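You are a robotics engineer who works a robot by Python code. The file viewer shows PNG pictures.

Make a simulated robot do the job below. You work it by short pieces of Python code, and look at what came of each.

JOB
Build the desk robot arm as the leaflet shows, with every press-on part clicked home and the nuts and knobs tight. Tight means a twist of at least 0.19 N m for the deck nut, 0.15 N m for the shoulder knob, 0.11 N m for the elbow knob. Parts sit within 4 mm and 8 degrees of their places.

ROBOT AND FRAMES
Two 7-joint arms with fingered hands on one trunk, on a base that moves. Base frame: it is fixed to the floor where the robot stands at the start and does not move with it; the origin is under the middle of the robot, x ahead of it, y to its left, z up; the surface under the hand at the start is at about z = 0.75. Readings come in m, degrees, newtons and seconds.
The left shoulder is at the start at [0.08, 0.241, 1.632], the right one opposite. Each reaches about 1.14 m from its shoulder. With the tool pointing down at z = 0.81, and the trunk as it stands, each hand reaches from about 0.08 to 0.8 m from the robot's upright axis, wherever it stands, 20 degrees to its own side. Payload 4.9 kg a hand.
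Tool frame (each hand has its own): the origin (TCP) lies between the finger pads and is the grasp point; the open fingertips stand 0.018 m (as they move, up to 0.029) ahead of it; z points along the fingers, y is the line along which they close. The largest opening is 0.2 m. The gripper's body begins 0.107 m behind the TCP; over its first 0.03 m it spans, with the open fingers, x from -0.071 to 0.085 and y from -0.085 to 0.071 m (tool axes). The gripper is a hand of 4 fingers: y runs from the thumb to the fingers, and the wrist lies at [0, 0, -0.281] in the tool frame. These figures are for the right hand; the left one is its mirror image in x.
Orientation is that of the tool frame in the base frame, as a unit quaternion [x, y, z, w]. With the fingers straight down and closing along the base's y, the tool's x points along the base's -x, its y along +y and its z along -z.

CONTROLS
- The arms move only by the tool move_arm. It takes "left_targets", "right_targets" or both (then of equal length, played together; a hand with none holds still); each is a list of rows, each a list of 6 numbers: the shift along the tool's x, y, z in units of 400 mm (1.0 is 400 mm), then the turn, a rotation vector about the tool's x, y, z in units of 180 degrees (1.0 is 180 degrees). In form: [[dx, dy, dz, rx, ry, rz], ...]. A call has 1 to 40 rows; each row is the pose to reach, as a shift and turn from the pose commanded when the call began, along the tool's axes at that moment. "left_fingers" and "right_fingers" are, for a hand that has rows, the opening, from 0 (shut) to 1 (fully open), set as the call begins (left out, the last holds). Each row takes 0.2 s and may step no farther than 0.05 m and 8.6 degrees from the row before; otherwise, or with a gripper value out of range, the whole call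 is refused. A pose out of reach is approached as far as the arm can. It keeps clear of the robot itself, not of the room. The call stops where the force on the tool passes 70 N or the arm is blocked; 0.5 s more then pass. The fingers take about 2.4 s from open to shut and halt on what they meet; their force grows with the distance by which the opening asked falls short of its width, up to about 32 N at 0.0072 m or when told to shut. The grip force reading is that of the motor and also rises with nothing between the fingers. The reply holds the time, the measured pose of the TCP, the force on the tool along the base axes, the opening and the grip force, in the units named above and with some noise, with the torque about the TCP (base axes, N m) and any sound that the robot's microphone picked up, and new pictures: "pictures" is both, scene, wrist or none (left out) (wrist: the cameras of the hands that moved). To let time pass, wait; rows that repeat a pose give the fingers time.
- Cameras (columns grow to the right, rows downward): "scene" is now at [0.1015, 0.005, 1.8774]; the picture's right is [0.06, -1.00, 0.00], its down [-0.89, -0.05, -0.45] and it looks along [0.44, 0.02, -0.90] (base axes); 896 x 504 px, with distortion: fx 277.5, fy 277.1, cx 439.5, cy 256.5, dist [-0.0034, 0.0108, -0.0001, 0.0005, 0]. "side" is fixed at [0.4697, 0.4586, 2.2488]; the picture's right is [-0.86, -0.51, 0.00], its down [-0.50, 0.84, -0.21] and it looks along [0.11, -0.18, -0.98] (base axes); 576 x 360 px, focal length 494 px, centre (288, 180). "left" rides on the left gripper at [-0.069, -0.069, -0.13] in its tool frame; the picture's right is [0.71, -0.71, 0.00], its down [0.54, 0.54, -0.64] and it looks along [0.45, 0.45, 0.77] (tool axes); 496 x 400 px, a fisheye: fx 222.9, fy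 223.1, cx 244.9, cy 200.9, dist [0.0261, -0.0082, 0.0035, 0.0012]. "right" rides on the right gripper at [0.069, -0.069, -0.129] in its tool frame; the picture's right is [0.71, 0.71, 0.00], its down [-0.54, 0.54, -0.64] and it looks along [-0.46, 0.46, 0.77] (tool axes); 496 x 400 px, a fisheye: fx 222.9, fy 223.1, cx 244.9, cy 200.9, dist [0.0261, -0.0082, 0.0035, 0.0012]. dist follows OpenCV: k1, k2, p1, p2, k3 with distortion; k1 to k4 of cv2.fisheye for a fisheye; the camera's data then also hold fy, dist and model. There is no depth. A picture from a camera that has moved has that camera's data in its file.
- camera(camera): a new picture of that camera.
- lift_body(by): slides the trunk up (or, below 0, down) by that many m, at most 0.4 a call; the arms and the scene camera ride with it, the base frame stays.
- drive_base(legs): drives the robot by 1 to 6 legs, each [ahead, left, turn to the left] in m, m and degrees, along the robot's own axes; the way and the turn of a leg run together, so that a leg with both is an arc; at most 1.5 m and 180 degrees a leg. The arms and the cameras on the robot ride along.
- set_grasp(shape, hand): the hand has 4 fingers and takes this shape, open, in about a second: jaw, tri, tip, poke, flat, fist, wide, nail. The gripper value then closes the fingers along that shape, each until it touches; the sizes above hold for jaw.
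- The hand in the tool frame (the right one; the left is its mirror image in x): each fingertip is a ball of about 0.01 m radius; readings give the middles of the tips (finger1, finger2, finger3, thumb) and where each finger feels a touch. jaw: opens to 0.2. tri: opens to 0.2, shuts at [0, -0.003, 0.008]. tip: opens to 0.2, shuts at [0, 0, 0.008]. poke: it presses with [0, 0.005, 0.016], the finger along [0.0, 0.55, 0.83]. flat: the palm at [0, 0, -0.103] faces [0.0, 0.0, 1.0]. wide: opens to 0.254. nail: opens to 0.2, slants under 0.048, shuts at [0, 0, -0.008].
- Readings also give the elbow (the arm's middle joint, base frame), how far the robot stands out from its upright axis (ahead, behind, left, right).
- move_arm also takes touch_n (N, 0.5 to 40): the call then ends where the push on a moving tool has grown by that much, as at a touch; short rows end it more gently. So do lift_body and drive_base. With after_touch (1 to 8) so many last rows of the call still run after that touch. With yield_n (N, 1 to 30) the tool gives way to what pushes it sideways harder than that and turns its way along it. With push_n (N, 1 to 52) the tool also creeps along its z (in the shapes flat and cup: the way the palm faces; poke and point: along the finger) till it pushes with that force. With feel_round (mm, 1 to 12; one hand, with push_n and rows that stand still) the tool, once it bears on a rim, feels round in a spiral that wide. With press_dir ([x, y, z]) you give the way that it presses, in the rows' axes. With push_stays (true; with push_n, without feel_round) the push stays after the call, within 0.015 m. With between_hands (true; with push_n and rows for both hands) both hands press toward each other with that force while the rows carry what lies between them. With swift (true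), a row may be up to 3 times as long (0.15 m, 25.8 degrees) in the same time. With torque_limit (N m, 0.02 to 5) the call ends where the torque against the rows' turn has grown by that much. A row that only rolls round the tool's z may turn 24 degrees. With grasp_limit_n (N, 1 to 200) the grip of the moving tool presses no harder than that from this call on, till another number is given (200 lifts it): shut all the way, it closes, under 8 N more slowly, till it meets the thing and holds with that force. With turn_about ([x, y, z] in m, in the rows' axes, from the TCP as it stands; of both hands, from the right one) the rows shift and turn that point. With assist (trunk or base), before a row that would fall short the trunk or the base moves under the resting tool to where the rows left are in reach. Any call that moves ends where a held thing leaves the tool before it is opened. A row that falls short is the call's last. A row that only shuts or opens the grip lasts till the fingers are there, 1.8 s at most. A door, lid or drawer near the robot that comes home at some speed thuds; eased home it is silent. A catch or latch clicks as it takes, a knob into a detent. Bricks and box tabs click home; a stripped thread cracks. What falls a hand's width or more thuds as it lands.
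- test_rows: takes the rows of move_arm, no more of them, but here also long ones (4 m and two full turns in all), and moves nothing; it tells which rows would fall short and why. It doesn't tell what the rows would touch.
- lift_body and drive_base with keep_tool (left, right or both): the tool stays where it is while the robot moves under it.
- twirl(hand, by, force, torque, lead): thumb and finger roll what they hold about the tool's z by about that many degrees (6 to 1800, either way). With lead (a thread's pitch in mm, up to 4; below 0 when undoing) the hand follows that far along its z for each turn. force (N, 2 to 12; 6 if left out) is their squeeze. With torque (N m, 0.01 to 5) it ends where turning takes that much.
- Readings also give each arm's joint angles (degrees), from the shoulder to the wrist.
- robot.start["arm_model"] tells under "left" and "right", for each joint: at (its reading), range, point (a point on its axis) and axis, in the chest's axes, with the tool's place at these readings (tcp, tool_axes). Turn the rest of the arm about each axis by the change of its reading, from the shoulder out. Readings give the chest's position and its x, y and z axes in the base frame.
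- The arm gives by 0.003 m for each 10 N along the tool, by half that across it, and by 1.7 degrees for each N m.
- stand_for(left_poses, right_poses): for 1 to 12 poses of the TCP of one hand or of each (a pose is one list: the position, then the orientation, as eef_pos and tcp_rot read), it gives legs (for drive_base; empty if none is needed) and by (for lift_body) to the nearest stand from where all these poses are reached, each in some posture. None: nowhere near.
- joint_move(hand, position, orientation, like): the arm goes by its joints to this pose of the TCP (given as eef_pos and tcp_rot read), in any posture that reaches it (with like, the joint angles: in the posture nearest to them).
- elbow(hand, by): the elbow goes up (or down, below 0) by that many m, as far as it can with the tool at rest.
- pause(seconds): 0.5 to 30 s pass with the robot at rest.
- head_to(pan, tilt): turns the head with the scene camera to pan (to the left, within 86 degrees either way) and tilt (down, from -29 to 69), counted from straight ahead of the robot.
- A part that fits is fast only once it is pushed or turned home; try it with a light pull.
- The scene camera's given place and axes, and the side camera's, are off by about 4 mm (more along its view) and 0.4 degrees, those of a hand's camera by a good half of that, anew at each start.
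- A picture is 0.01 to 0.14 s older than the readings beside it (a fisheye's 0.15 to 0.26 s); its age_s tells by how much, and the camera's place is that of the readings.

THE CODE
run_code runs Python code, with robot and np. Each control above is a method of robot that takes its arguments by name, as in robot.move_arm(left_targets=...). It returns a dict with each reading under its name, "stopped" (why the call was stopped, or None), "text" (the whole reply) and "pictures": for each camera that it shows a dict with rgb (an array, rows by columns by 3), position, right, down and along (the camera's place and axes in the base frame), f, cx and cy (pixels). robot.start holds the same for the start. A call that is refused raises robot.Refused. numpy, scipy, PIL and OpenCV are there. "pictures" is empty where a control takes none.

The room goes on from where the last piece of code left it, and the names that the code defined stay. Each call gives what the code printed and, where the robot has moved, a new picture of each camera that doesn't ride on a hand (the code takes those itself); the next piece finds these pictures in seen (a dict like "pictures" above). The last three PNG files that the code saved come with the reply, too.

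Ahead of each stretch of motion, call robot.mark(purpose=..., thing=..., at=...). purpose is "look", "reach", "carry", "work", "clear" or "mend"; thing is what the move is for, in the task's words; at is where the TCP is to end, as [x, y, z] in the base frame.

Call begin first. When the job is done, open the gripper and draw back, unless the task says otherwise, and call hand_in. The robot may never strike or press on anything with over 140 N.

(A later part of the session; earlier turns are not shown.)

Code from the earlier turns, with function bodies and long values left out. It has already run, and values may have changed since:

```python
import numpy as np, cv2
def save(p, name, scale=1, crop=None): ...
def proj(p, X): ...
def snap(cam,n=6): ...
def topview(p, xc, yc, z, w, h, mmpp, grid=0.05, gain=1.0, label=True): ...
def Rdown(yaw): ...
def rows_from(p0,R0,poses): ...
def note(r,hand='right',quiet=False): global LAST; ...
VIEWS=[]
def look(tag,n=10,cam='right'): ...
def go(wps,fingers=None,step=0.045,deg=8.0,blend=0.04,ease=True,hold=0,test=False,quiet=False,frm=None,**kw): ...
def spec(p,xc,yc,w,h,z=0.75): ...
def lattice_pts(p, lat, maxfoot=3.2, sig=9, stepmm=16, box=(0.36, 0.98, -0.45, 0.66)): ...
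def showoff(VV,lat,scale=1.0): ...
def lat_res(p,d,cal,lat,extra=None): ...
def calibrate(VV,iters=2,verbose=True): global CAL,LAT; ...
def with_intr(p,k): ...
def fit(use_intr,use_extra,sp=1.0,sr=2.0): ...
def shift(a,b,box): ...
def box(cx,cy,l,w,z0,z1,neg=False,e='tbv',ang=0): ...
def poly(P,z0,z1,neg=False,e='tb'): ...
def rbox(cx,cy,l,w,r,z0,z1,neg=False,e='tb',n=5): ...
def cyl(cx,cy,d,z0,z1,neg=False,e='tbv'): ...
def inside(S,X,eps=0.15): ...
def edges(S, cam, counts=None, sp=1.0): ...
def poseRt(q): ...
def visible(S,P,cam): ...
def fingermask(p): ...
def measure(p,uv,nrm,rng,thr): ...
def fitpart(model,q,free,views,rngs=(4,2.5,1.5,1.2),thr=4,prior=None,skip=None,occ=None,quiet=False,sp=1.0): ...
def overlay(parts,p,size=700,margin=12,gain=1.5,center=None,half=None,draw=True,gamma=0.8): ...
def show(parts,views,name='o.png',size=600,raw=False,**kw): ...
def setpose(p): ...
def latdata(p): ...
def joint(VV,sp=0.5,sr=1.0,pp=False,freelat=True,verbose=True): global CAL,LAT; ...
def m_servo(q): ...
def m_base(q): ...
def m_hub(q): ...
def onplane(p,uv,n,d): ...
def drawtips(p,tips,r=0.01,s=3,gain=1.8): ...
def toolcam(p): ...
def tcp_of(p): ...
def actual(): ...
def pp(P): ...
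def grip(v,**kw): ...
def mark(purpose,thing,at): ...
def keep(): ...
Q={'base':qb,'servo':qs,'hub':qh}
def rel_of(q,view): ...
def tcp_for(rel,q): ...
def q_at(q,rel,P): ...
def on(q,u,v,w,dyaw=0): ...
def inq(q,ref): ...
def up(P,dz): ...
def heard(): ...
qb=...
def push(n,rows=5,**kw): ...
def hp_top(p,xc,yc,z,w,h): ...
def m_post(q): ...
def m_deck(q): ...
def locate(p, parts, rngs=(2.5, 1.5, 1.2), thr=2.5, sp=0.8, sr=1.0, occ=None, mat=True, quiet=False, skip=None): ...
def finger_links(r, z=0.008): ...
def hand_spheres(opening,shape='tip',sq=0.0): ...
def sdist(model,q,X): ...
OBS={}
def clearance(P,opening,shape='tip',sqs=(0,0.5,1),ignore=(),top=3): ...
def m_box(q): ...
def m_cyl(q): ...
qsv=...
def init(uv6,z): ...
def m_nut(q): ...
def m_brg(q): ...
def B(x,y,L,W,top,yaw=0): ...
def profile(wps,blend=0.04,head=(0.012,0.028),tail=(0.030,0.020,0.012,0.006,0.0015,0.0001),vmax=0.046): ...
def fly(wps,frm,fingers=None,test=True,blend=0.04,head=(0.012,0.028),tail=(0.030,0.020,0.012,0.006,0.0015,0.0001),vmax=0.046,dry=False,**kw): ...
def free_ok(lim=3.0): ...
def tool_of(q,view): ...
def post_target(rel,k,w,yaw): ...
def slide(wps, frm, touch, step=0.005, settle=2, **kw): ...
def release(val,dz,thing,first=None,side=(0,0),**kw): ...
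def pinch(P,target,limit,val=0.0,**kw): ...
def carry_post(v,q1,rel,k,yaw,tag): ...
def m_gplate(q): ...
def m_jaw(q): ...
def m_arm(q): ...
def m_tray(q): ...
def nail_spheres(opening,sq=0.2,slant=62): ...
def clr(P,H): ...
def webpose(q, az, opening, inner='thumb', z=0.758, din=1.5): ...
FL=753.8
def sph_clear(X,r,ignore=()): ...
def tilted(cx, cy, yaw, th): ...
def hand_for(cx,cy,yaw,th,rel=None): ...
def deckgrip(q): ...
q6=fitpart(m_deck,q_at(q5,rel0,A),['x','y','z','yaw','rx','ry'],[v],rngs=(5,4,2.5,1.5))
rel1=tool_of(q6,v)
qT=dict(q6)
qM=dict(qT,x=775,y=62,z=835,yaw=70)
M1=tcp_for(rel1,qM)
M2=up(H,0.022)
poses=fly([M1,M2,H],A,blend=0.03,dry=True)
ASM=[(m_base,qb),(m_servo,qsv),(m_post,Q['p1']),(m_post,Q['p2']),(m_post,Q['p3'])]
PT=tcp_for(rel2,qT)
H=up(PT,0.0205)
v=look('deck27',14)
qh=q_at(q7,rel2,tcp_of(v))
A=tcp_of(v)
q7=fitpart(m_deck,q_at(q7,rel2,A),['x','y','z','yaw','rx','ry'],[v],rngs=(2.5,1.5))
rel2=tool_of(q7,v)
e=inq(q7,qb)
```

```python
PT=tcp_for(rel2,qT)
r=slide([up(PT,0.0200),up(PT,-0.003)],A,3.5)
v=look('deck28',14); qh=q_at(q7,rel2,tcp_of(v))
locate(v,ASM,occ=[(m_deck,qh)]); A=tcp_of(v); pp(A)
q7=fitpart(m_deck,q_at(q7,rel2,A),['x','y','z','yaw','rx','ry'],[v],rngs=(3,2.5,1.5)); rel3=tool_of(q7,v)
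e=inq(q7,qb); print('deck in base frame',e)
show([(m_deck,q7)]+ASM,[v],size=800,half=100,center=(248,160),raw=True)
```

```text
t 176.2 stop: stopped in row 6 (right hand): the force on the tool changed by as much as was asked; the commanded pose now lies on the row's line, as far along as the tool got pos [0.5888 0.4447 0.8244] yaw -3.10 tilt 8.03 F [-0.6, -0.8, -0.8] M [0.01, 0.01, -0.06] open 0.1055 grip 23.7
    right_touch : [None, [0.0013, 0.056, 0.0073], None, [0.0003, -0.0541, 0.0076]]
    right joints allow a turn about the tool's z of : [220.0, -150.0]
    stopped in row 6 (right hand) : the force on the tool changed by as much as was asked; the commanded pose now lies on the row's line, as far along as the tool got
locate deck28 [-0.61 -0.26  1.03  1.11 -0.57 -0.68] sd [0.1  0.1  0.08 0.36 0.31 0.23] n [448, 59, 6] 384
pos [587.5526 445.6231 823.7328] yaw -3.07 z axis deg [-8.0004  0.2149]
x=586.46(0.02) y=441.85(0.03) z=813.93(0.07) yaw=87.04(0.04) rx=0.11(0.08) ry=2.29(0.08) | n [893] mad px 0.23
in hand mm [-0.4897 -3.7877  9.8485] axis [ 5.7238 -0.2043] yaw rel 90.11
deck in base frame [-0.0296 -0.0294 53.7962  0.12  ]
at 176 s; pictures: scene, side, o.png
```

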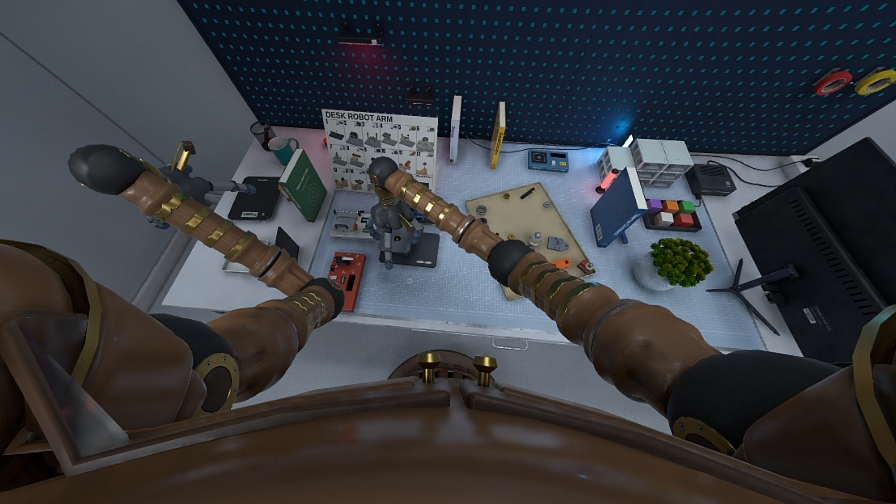

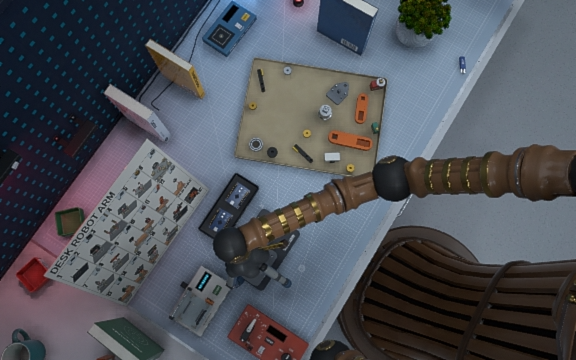

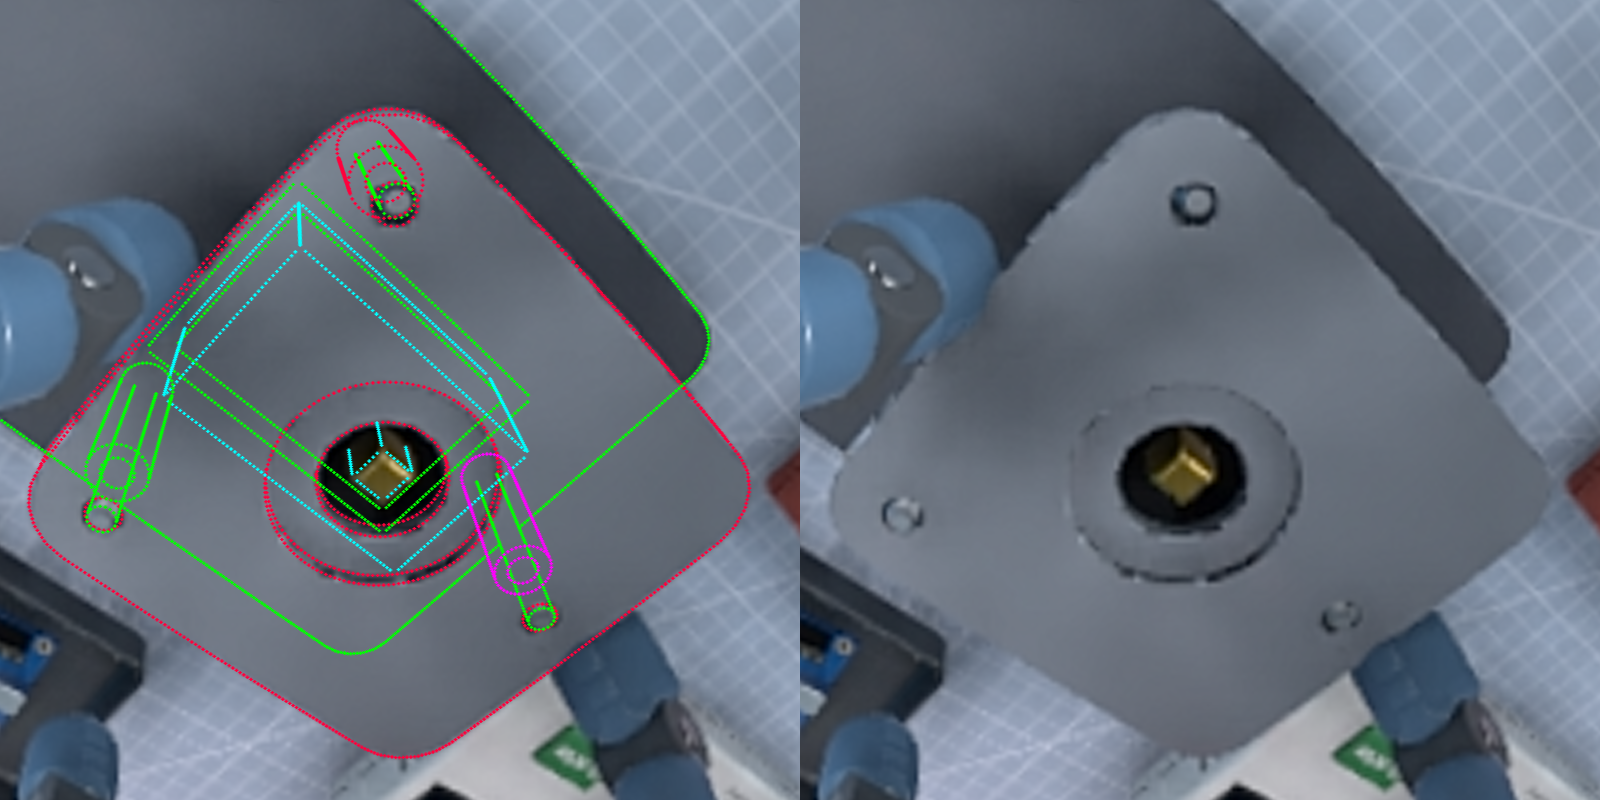

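```python
PT=tcp_for(rel3,qT); pp(PT)
r=slide([up(PT,0.006),up(PT,-0.003)],A,5)
v=look('deck29',14); qh=q_at(q7,rel3,tcp_of(v))
locate(v,ASM,occ=[(m_deck,qh)]); A=tcp_of(v); pp(A)
q7=fitpart(m_deck,q_at(q7,rel3,A),['x','y','z','yaw','rx','ry'],[v],rngs=(3,2.5,1.5)); rel4=tool_of(q7,v)
e=inq(q7,qb); print('deck in base frame',e)
show([(m_deck,q7)]+ASM,[v],size=800,half=100,center=(248,160),raw=True)
```

```text
pos [587.14   445.6722 813.965 ] yaw -3.19 z axis deg [-5.7263  0.1142]
t 177.9 stop: stopped in row 5 (right hand): the force on the tool changed by as much as was asked; the commanded pose now lies on the row's line, as far along as the tool got pos [0.5886 0.4464 0.8174] yaw -3.33 tilt 6.08 F [-1.1, 0.1, 0.2] M [0.01, -0.01, 0.07] open 0.1055 grip 24.3
    right_touch : [None, [-0.0003, 0.056, 0.0083], None, [0.0005, -0.0545, 0.0079]]
    right joints allow a turn about the tool's z of : [220.0, -150.0]
    stopped in row 5 (right hand) : the force on the tool changed by as much as was asked; the commanded pose now lies on the row's line, as far along as the tool got
locate deck29 [-1.3  -0.33 -0.62  2.18  0.51 -0.97] sd [0.09 0.11 0.09 0.4  0.31 0.26] n [469, 58, 6] 357
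pos [587.0745 446.0181 816.1172] yaw -3.19 z axis deg [-6.0594  0.2247]
x=586.59(0.02) y=441.99(0.04) z=806.46(0.08) yaw=87.01(0.04) rx=0.54(0.09) ry=-0.34(0.08) | n [890] mad px 0.21
in hand mm [-0.7638 -4.0323  9.6353] axis [ 6.3661 -0.6701] yaw rel 90.20
deck in base frame [ 0.1132 -0.152  46.3326  0.0915]
at 178 s; pictures: scene, side, o.png
```

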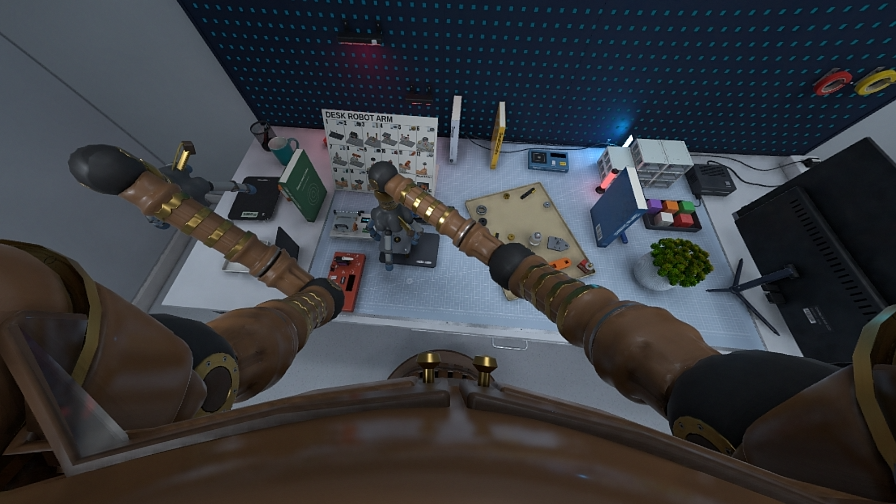

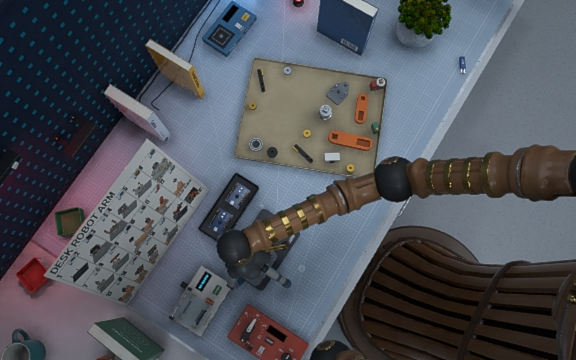

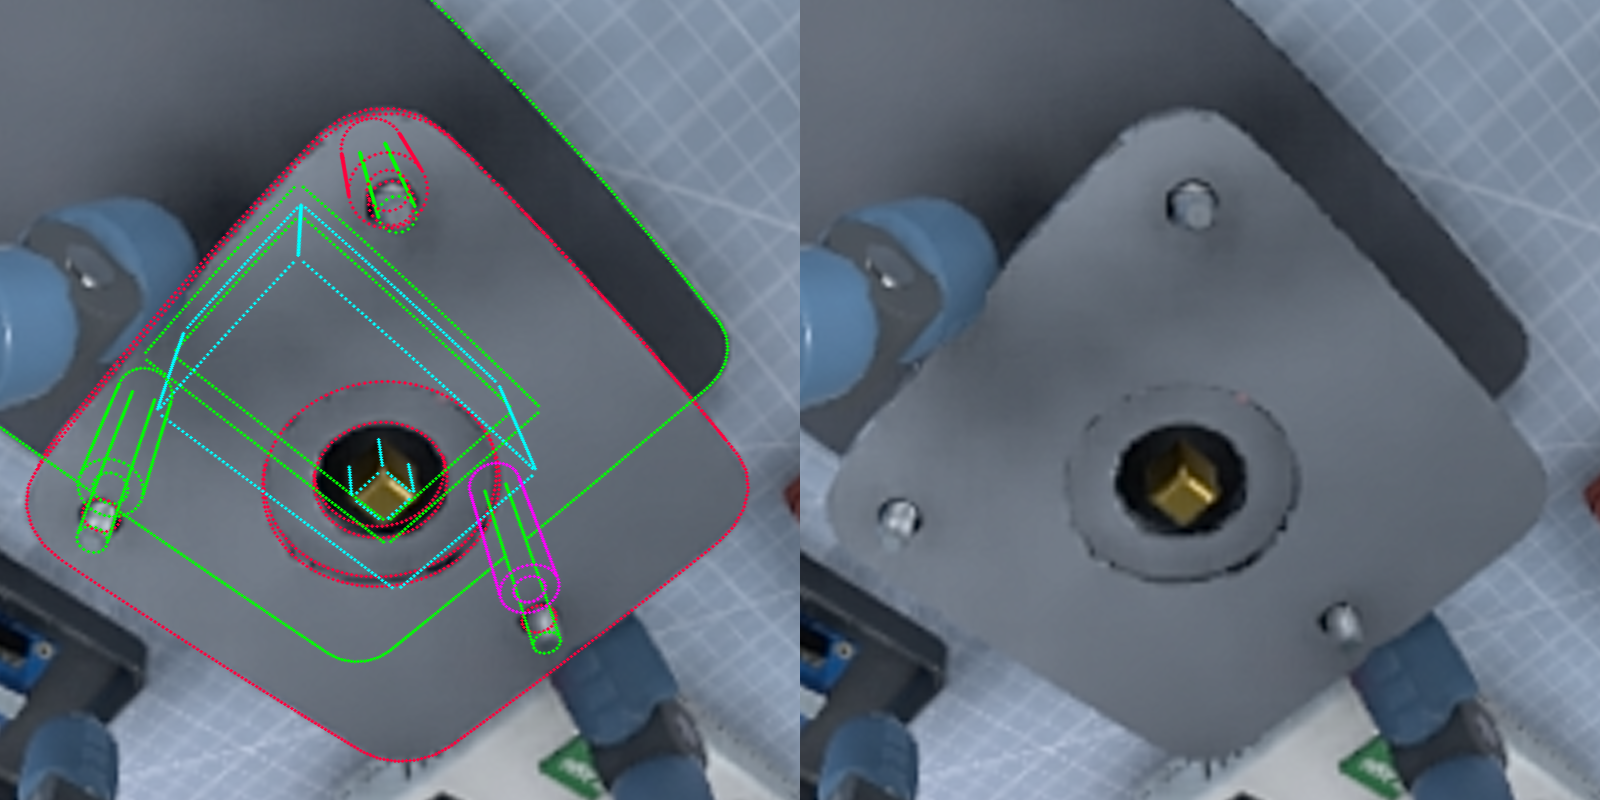

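```python
mark('work','deck',PT[0])
r=robot.move_arm(right_targets=[[0.]*6]*3,push_n=9); note(r)
v=look('deck30',14); qh=q_at(q7,rel4,tcp_of(v))
locate(v,ASM,occ=[(m_deck,qh)]); A=tcp_of(v); pp(A)
q8=fitpart(m_deck,q_at(q7,rel4,A),['x','y','z','yaw','rx','ry'],[v],rngs=(3,2.5,1.5)); rel4=tool_of(q8,v)
e=inq(q8,qb); print('deck in base frame',e)
```

```text
t 178.8 stop: None pos [0.5888 0.4458 0.8151] yaw -3.33 tilt 6.08 F [-1.7, 0.0, 7.2] M [0.01, 0.06, -0.01] open 0.1055 grip 24.0
    left_mean force : [-0.11, 0.15, 0.14]
    right_mean force : [-0.92, -0.07, 5.39]
    right_touch : [None, [0.0003, 0.0569, 0.0067], None, [-0.0001, -0.054, 0.0069]]
    right joints allow a turn about the tool's z of : [220.0, -150.0]
locate deck30 [-0.74 -0.18  0.94 -1.27  0.45  0.16] sd [0.09 0.1  0.08 0.37 0.3  0.24] n [495, 59, 3] 372
pos [586.7678 446.0011 815.6496] yaw -3.15 z axis deg [-5.989   0.2166]
x=586.51(0.02) y=442.05(0.03) z=806.58(0.07) yaw=86.99(0.04) rx=0.29(0.08) ry=-0.28(0.07) | n [917] mad px 0.20
in hand mm [-0.9098 -3.939   9.0357] axis [ 6.2492 -0.4203] yaw rel 90.14
deck in base frame [ 0.1736 -0.0692 46.4457  0.0655]
at 179 s; pictures: scene, side
```

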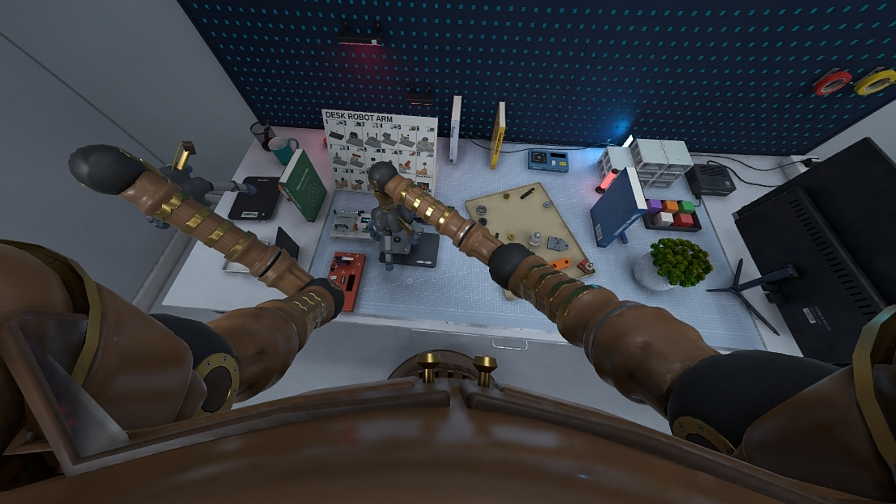

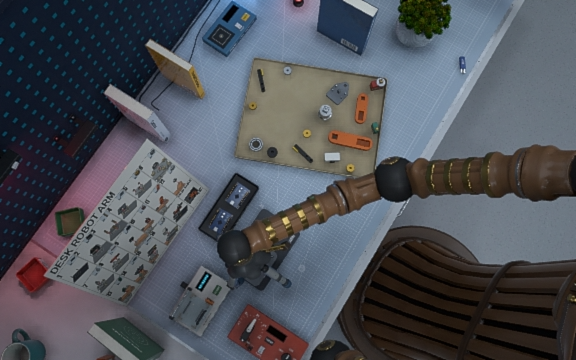

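```python
qdk=dict(q8); qdk.update(on(qb,0.1,-0.1,46.4)); Q['deck']=qdk; OBS['deck']=(m_deck,qdk)
for k in('p1','p2','p3'): Q[k]['H']=46.4
ASM=[(m_base,qb),(m_deck,qdk)]
def V(*tags): return [x for x in VIEWS if x['tag'] in tags]
print([x['tag'] for x in VIEWS])
def m_knob(q): return [cyl(0,0,q['D'],q['hn'],q['H']),cyl(0,0,q['dn'],0,q['hn'],e='bv'),cyl(0,0,q['d'],0,q['H'],neg=True,e='t')]
qa=dict(Q['nutA'],hn=3,dn=12,z=FL)
vs=V('deck4','deck5','deck6','deck9','deck14','deck15','deck21')
qa=fitpart(m_knob,qa,['x','y','D','H','hn','d'],vs,rngs=(2.5,1.5,1.2))
show([(m_knob,qa)],V('deck5','deck6','deck14','deck15'),size=400,raw=True,margin=8)
```

```text
['start', 'drive', 'leafA', 'leaf', 'base0', 'base0tip', 'servo0', 'servo0s', 'servo_g', 'servo_g2', 'm1', 'servo1', 'servo2', 'servo_g3', 'servo_h', 'servo_i', 'servo_i2', 'servo_i3', 'servo_i4', 'servo_done', 'postC0', 'postC1', 'postC2', 'postC3', 'p1done', 'postB0', 'postB1', 'postB2', 'p2done', 'postA0', 'postA1', 'postA2', 'postA3', 'p3done', 'deck0', 'deck1', 'deck2', 'deck3', 'deck4', 'deck5', 'deck6', 'deck7', 'deck8', 'deck9', 'deck10', 'deck11', 'deck12', 'deck13', 'deck14', 'deck15', 'deck16', 'deck17', 'deck18', 'deck19', 'deck20', 'deck21', 'deck22', 'deck23', 'deck24', 'deck25', 'deck26', 'deck27', 'deck28', 'deck29', 'deck30']
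x=651.03(0.03) y=24.59(0.03) D=24.00(0.03) H=13.94(0.05) hn=4.03(0.09) d=7.31(0.06) | n [151, 152, 150, 152, 151, 154, 122] mad px 0.29
at 179 s; pictures: o.png
```

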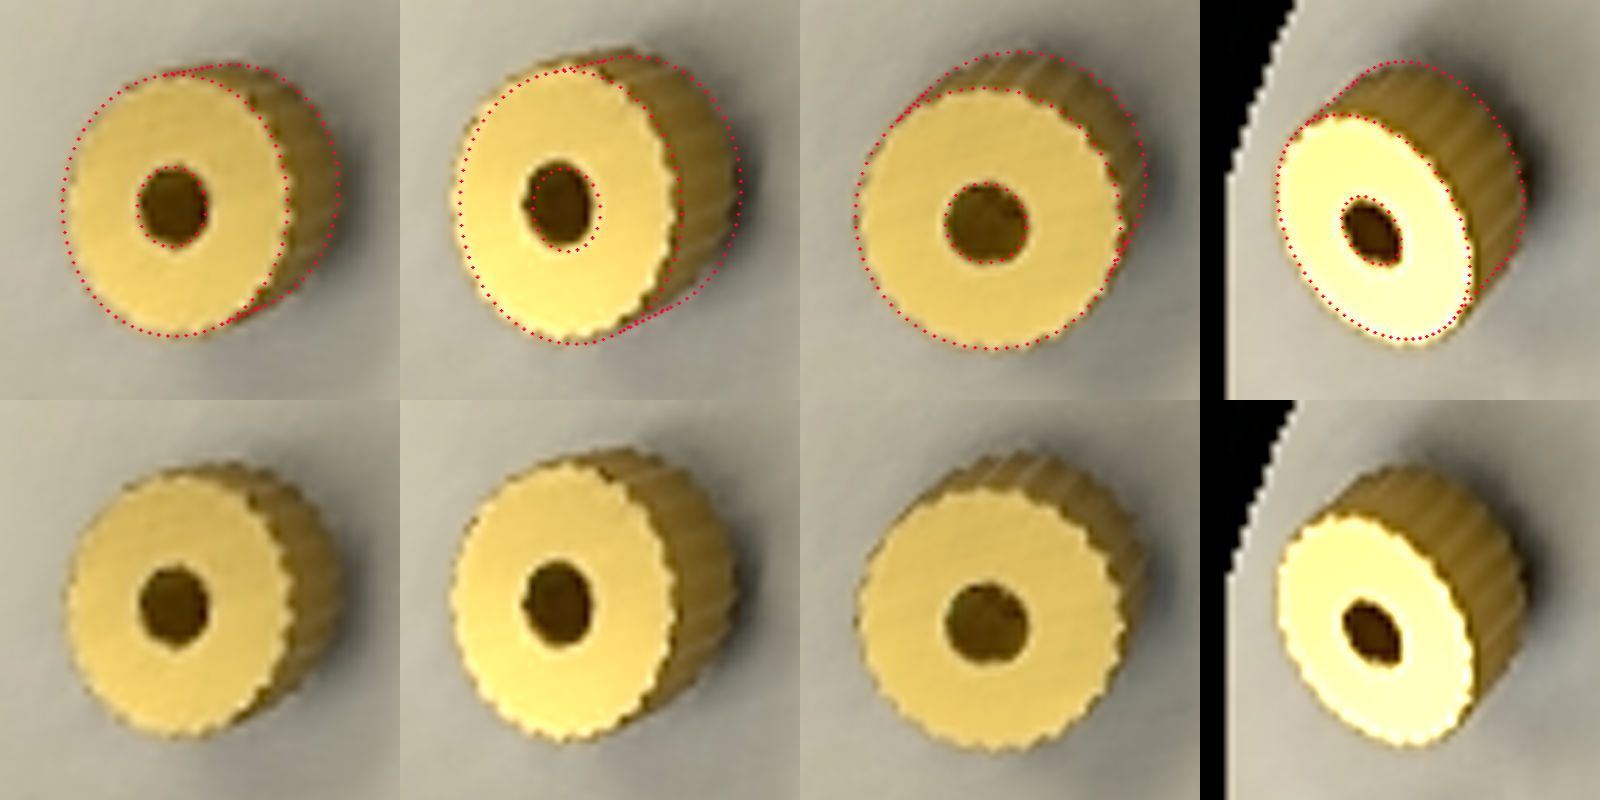

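```python
NUT=dict(D=24.0,H=14.0,hn=4.0,dn=12,d=7.3,z=FL,yaw=0)
Q['nutA']=dict(NUT,x=qa['x'],y=qa['y']); OBS['nutA']=(m_knob,Q['nutA'])
sc=snap('scene',10); sd_=snap('side',10)
save(np.hstack([topview(sd_,0.665,-0.03,0.767,0.50,0.50,0.6,gain=1.3),topview(sc,0.665,-0.03,0.767,0.50,0.50,0.6,gain=1.3)]),'t.png')
for nm,p_ in(('side',sd_),('scene',sc)):
    print(nm)
    for k,q in(('nutA',Q['nutA']),('nutB',dict(NUT,x=845.5,y=33.1)),('nutC',dict(NUT,x=480,y=50))):
        print(k,end=' '); fitpart(m_knob,q,['x','y'],[p_],rngs=(3,2,1.5),thr=3,sp=2.0)
vs=[x for x in VIEWS if (lambda uv:np.hypot(*(uv-[245,200]))<235 and uv[1]<285 and uv[1]>12)(proj(x,np.array([0.48,0.05,0.76])))]
print([(x['tag'],round(float(np.linalg.norm(x['position']-[0.48,0.05,0.76])),2)) for x in vs])
print({k:OBS[k][1] for k in('lever','redbox','grey','boards','cam','green','red')})
```

```text
side
nutA x=658.59(0.27) y=25.46(0.27) | n [82] mad px 0.18
nutB x=851.95(0.29) y=33.34(0.28) | n [82] mad px 0.11
nutC x=481.03(0.51) y=51.43(0.49) | n [75] mad px 0.38
scene
nutA x=652.60(0.35) y=18.29(0.33) | n [83] mad px 0.13
nutB x=847.79(0.45) y=26.34(0.37) | n [83] mad px 0.11
nutC x=478.33(1.21) y=47.51(0.90) | n [45] mad px 0.11
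[('start', 0.51), ('postC0', 0.42), ('postC1', 0.42), ('postC2', 0.42)]
{'lever': {'x': 497, 'y': 622, 'z': 750, 'yaw': 0, 'L': 26, 'W': 84, 'H': 70}, 'redbox': {'x': 440, 'y': 612, 'z': 750, 'yaw': 0, 'L': 205, 'W': 112, 'H': 28}, 'grey': {'x': 660, 'y': 625, 'z': 750, 'yaw': 0, 'L': 112, 'W': 178, 'H': 28}, 'boards': {'x': 735, 'y': 348, 'z': 750, 'yaw': 0, 'L': 92, 'W': 214, 'H': 24}, 'cam': {'x': 545, 'y': 51, 'z': 750, 'yaw': 33, 'L': 44, 'W': 26, 'H': 34}, 'green': {'x': 476, 'y': -102, 'z': 750, 'yaw': 130, 'L': 34, 'W': 20, 'H': 40}, 'red': {'x': 535, 'y': -222, 'z': 750, 'yaw': 0, 'L': 40, 'W': 40, 'H': 65}}
at 179 s; pictures: t.png
```

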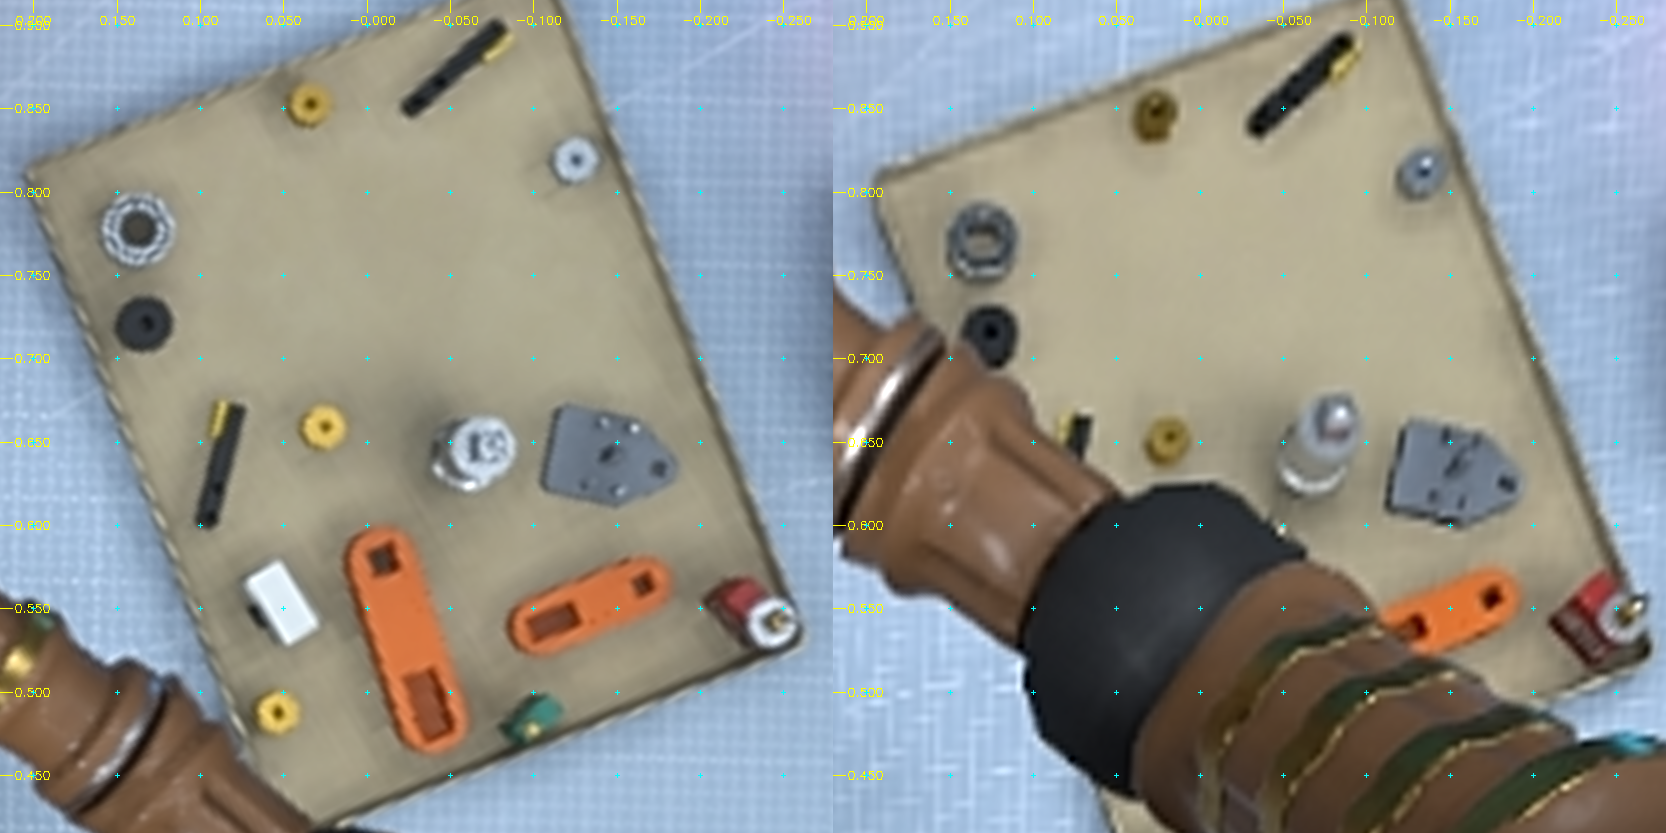

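```python
Q['nutB']=dict(NUT,x=844.8,y=32.8); Q['nutC']=dict(NUT,x=480.5,y=52.6)
for k in('nutB','nutC'): OBS[k]=(m_knob,Q[k])
def scan(xy,z,op,shape='tip',ign=(),yaws=range(-90,91,15),sqs=(0,0.5,1)):
    for yw in yaws: print('  ',yw,clearance((np.r_[np.array(xy)/1e3,z],Rdown(yw)),op,shape,sqs,ign,top=2))
for k in('nutA','nutB','nutC'):
    print(k); scan((Q[k]['x'],Q[k]['y']),0.7736,0.036,ign=(k,))
ST=[on(qdk,46,0,7.35),on(qdk,-36,39,7.35),on(qdk,-36,-39,7.35)]
for i,s_ in enumerate(ST):
    c=[clearance((np.array([s_['x'],s_['y'],s_['z']+19.8])/1e3,Rdown(yw)),0.022,'tip',(0,0.5,1),('deck','base','p1','p2','p3','servo'),top=1)[0] for yw in range(0,180,6)]
    print('stud',i+1,np.round([s_['x'],s_['y'],s_['z']],1),min(c,key=lambda x:x[1][0]))
```

```text
nutA
   -90 [('tray', (-7.2, 1)), ('hub', (-3.2, 3))]
   -75 [('tray', (-7.5, 1)), ('hub', (15.7, 3))]
   -60 [('tray', (-7.9, 1)), ('jaw1', (12.9, 1))]
   -45 [('tray', (-5.3, 1)), ('jaw1', (13.2, 2))]
   -30 [('cam', (-4.8, 1)), ('hub', (0.7, 4))]
   -15 [('cam', (-20.4, 1)), ('hub', (-7.8, 4))]
   0 [('cam', (-7.4, 1)), ('hub', (-4.3, 4))]
   15 [('long', (-12.7, 1)), ('jaw1', (8.0, 2))]
   30 [('long', (-12.7, 1)), ('jaw1', (12.6, 2))]
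   45 [('knobS', (3.9, 3)), ('brg', (5.1, 3))]
   60 [('knobS', (-10.7, 3)), ('hub', (4.7, 1))]
   75 [('hub', (-9.4, 1)), ('tray', (-0.1, 3))]
   90 [('tray', (-7.2, 3)), ('hub', (-3.2, 1))]
nutB
   -90 [('tray', (-10.1, 2)), ('jaw2', (17.1, 3))]
   -75 [('tray', (-10.1, 2)), ('jaw2', (-5.4, 3))]
   -60 [('tray', (-10.1, 2)), ('brg', (-7.3, 1))]
   -45 [('tray', (-10.1, 2)), ('brg', (-6.8, 1))]
   -30 [('tray', (-7.7, 2)), ('knobS', (10.6, 1))]
   -15 [('tray', (-3.2, 2)), ('jaw2', (16.7, 4))]
   0 [('tray', (3.3, 2)), ('jaw2', (13.5, 4))]
   15 [('yellowbook', (3.7, 3)), ('tray', (10.9, 2))]
   30 [('tray', (9.3, 4)), ('jaw2', (21.2, 4))]
   45 [('tray', (1.9, 4)), ('jaw2', (28.6, 4))]
   60 [('tray', (-4.4, 4)), ('knobE', (33.9, 1))]
   75 [('tray', (-8.1, 4)), ('knobE', (11.0, 1))]
   90 [('tray', (-10.1, 4)), ('jaw2', (17.1, 1))]
nutC
   -90 [('green', (-11.6, 3)), ('cam', (-10.4, 2))]
   -75 [('long', (-4.9, 3)), ('cam', (-3.0, 2))]
   -60 [('long', (-7.3, 3)), ('tray', (6.1, 2))]
   -45 [('long', (-12.7, 3)), ('tray', (-1.2, 2))]
   -30 [('long', (-12.7, 3)), ('tray', (-7.0, 2))]
   -15 [('tray', (-10.1, 2)), ('long', (7.1, 3))]
   0 [('tray', (-9.7, 2)), ('cam', (8.5, 3))]
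   15 [('tray', (-8.0, 2)), ('jaw1', (-4.3, 3))]
   30 [('tray', (-8.2, 2)), ('jaw1', (6.9, 3))]
   45 [('tray', (-10.1, 2)), ('cam', (8.6, 4))]
   60 [('tray', (-9.7, 2)), ('cam', (-1.7, 4))]
   75 [('cam', (-8.9, 4)), ('tray', (-6.1, 2))]
   90 [('green', (-11.6, 1)), ('cam', (-10.4, 4))]
stud 1 [589.  487.9 813.9] ('lever', (-0.1, 3))
stud 2 [545.7 408.1 813.9] ('lever', (29.3, 3))
stud 3 [623.5 403.9 813.9] ('grey', (42.0, 3))
at 179 s; pictures: none, as the robot has not moved
```

```python
qt=dict(Q['tray'])
vs=V('deck14','deck15','deck16','deck18','deck21','deck22','deck23','deck25','deck4','deck5','postB0','postC0','postA0','postA1')
def m_tray2(q):
    L,W,t,H=q['L'],q['W'],q['t'],q['H']
    return [box(0,0,L+t,W+t,0,H,e='tb'),box(0,0,L-t,W-t,q['f'],H,neg=True,e='tb')]
qt['f']=3.8
show([(m_tray2,qt)],V('deck15','deck23'),size=800,raw=True,center=(330,140),half=90)
p_=V('deck15')[0]; print(p_['position'])
```

```text
[0.7653 0.1137 0.8882]
at 179 s; pictures: o.png
```

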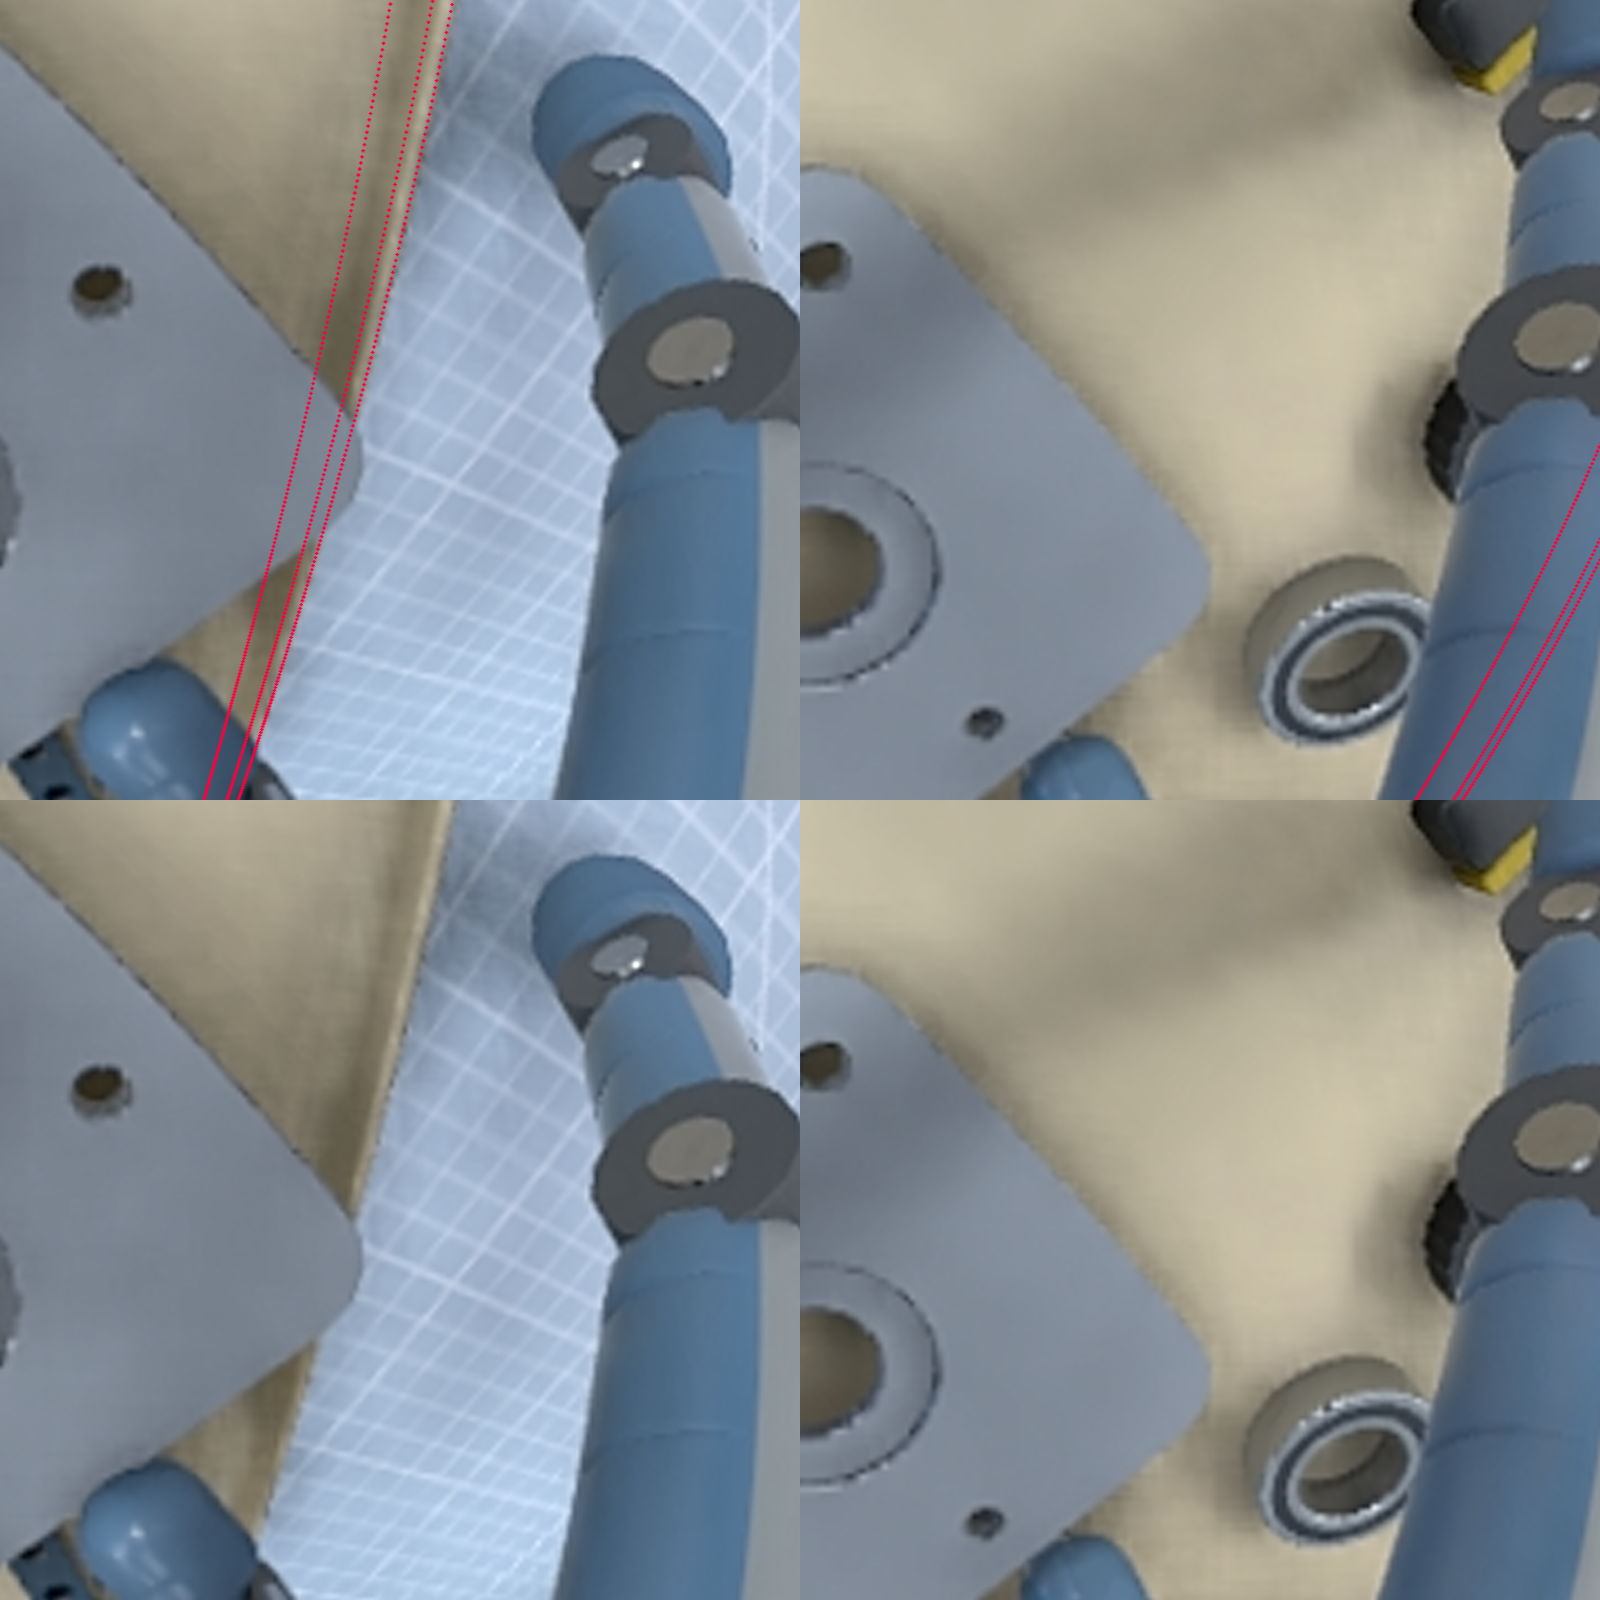

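```python
def best(xy,z,op,shape='tip',ign=(),yaws=range(-90,90,4),sqs=(0,0.5),n=4):
    out=[]
    for yw in yaws:
        P_=(np.r_[np.array(xy)/1e3,z],Rdown(yw)); c=clearance(P_,op,shape,sqs,ign,top=2); c1=clearance(P_,op,shape,(0.8,1),ign,top=1)
        out.append((c[0][1][0],yw,c,c1))
    for o in sorted(out,key=lambda o:-o[0])[:n]: print('  ',o[1:])
for k in('nutA','nutB','nutC'):
    print(k); best((Q[k]['x'],Q[k]['y']),0.7736,0.032,ign=(k,))
```

```text
nutA
   (-70, [('tray', (8.9, 1)), ('long', (17.3, 4))], [('tray', (-7.2, 1))])
   (-66, [('tray', (8.8, 1)), ('long', (17.2, 4))], [('tray', (-7.3, 1))])
   (-74, [('tray', (8.5, 1)), ('long', (17.8, 4))], [('tray', (-7.4, 1))])
   (-62, [('tray', (8.2, 1)), ('long', (17.3, 4))], [('tray', (-7.7, 1))])
nutB
   (26, [('tray', (11.5, 4)), ('yellowbook', (14.4, 3))], [('tray', (11.5, 4))])
   (30, [('tray', (9.6, 4)), ('yellowbook', (22.0, 3))], [('tray', (9.6, 4))])
   (22, [('yellowbook', (9.3, 3)), ('tray', (13.5, 4))], [('tray', (13.5, 4))])
   (34, [('tray', (7.7, 4)), ('jaw2', (23.9, 4))], [('tray', (7.7, 4))])
nutC
   (-62, [('cam', (6.3, 2)), ('tray', (7.3, 2))], [('long', (-6.6, 3))])
   (-58, [('tray', (5.4, 2)), ('long', (7.6, 3))], [('long', (-8.2, 3))])
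   (-66, [('cam', (3.5, 2)), ('tray', (9.3, 2))], [('long', (-5.4, 3))])
   (-54, [('tray', (3.5, 2)), ('long', (5.4, 3))], [('long', (-10.0, 3))])
at 179 s; pictures: none, as the robot has not moved
```

```python
def letgo(op,dz,thing,pre=0.0,wait=2,R=None):
    A=actual(); E=(A[0]+[0,0,dz],A[1] if R is None else R)
    mark('clear',thing,E[0])
    poses=[up(A,pre)]*wait+[up(p_,pre*0) for p_ in profile([up(A,pre),E],head=(0.004,0.010,0.018),tail=(0.012,),vmax=0.03)]
    r=robot.move_arm(right_targets=rows_from(A[0],A[1],poses),right_fingers=op/0.2); note(r); return r
def nutgrip(q,yaw,h=11.9): return (np.array([q['x'],q['y'],q['z']+h+8])/1e3,Rdown(yaw))
P=nutgrip(Q['nutC'],119)
A=actual(); E=(A[0]+[0,0,0.04],Rdown(-3))
poses=fly([([0.56,0.33,0.865],Rdown(30)),up(P,0.075),up(P,0.014)],E,dry=True) 
t=robot.test_rows(right_targets=rows_from(A[0],A[1],[E,([0.56,0.33,0.865],Rdown(30)),up(P,0.075),P])); print(t['text'])
print([clearance(p_,0.07 if i<6 else 0.032,'tip',sqs=(0,),ignore=('nutC',),top=1)[0] for i,p_ in enumerate(poses)])
```

```text
22 every row is in reach
right fingertips at the last pose, as now bent (base frame): [[0.529, -0.048, 0.743], [0.418, 0.023, 0.754], [0.417, 0.155, 0.755], [0.526, 0.083, 0.742]]
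every row is in reach
right fingertips at the last pose, as now bent (base frame): [[0.537, -0.049, 0.764], [0.426, 0.022, 0.764], [0.425, 0.154, 0.765], [0.534, 0.083, 0.763]]
[('base', (14.8, 2)), ('base', (23.5, 2)), ('deck', (26.9, 2)), ('base', (21.7, 2)), ('base', (34.0, 2)), ('deck', (53.6, 2)), ('base', (50.7, 3)), ('base', (47.3, 3)), ('deck', (54.1, 3)), ('deck', (62.1, 3)), ('deck', (75.1, 3)), ('cam', (81.6, 1)), ('tray', (77.2, 4)), ('cam', (69.6, 4)), ('cam', (60.1, 4)), ('cam', (50.7, 4)), ('cam', (30.5, 4)), ('cam', (16.3, 4)), ('cam', (10.6, 4)), ('cam', (9.7, 4)), ('cam', (9.5, 4)), ('cam', (9.5, 4))]
at 179 s; pictures: scene, side
```

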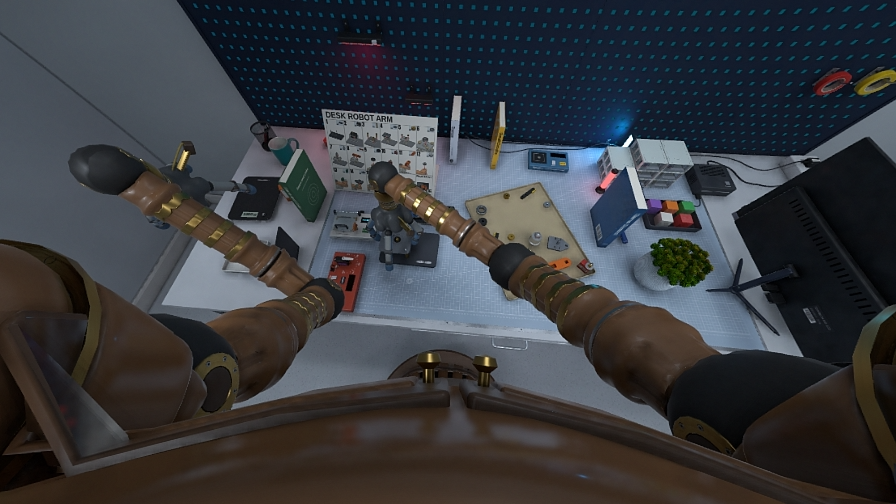

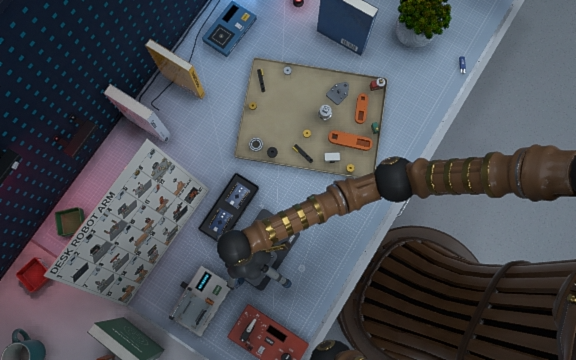

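```python
letgo(0.124,0.04,'deck',pre=0.002,R=Rdown(-3))
mark('reach','deck nut',P[0])
fly([([0.56,0.33,0.865],Rdown(30)),up(P,0.075),up(P,0.02)],actual(),fingers=0.032/0.2); free_ok()
v=look('nutC0',12); locate(v,[(m_arm,Q['long'])]); pp(tcp_of(v))
qn=fitpart(m_knob,Q['nutC'],['x','y'],[v],rngs=(6,4,2.5,1.5))
save(v,'v.png',2); show([(m_knob,qn)],[v],size=600,raw=True)
```

```text
t 180.4 stop: None pos [0.5866 0.447  0.8511] yaw -2.86 tilt 0.26 F [0.3, -0.3, -0.6] M [0.04, -0.02, -0.03] open 0.1239 grip 0.1
    right joints allow a turn about the tool's z of : [220.0, -160.0]
t 184.9 stop: None pos [0.4821 0.052  0.7945] yaw 119.07 tilt 0.16 F [0.3, -0.4, -0.5] M [-0.01, -0.04, -0.03] open 0.0323 grip 0.1
    right joints allow a turn about the tool's z of : [360.0, -60.0]
locate nutC0 [-0.16 -0.98  1.33 -0.34  0.8  -0.18] sd [0.1  0.08 0.07 0.47 0.28 0.14] n [645] 455
pos [481.0915  51.3837 795.4165] yaw 118.95 z axis deg [-0.0409 -0.1829]
x=479.72(0.07) y=51.48(0.06) | n [120] mad px 0.22
at 185 s; pictures: scene, side, v.png, o.png
```

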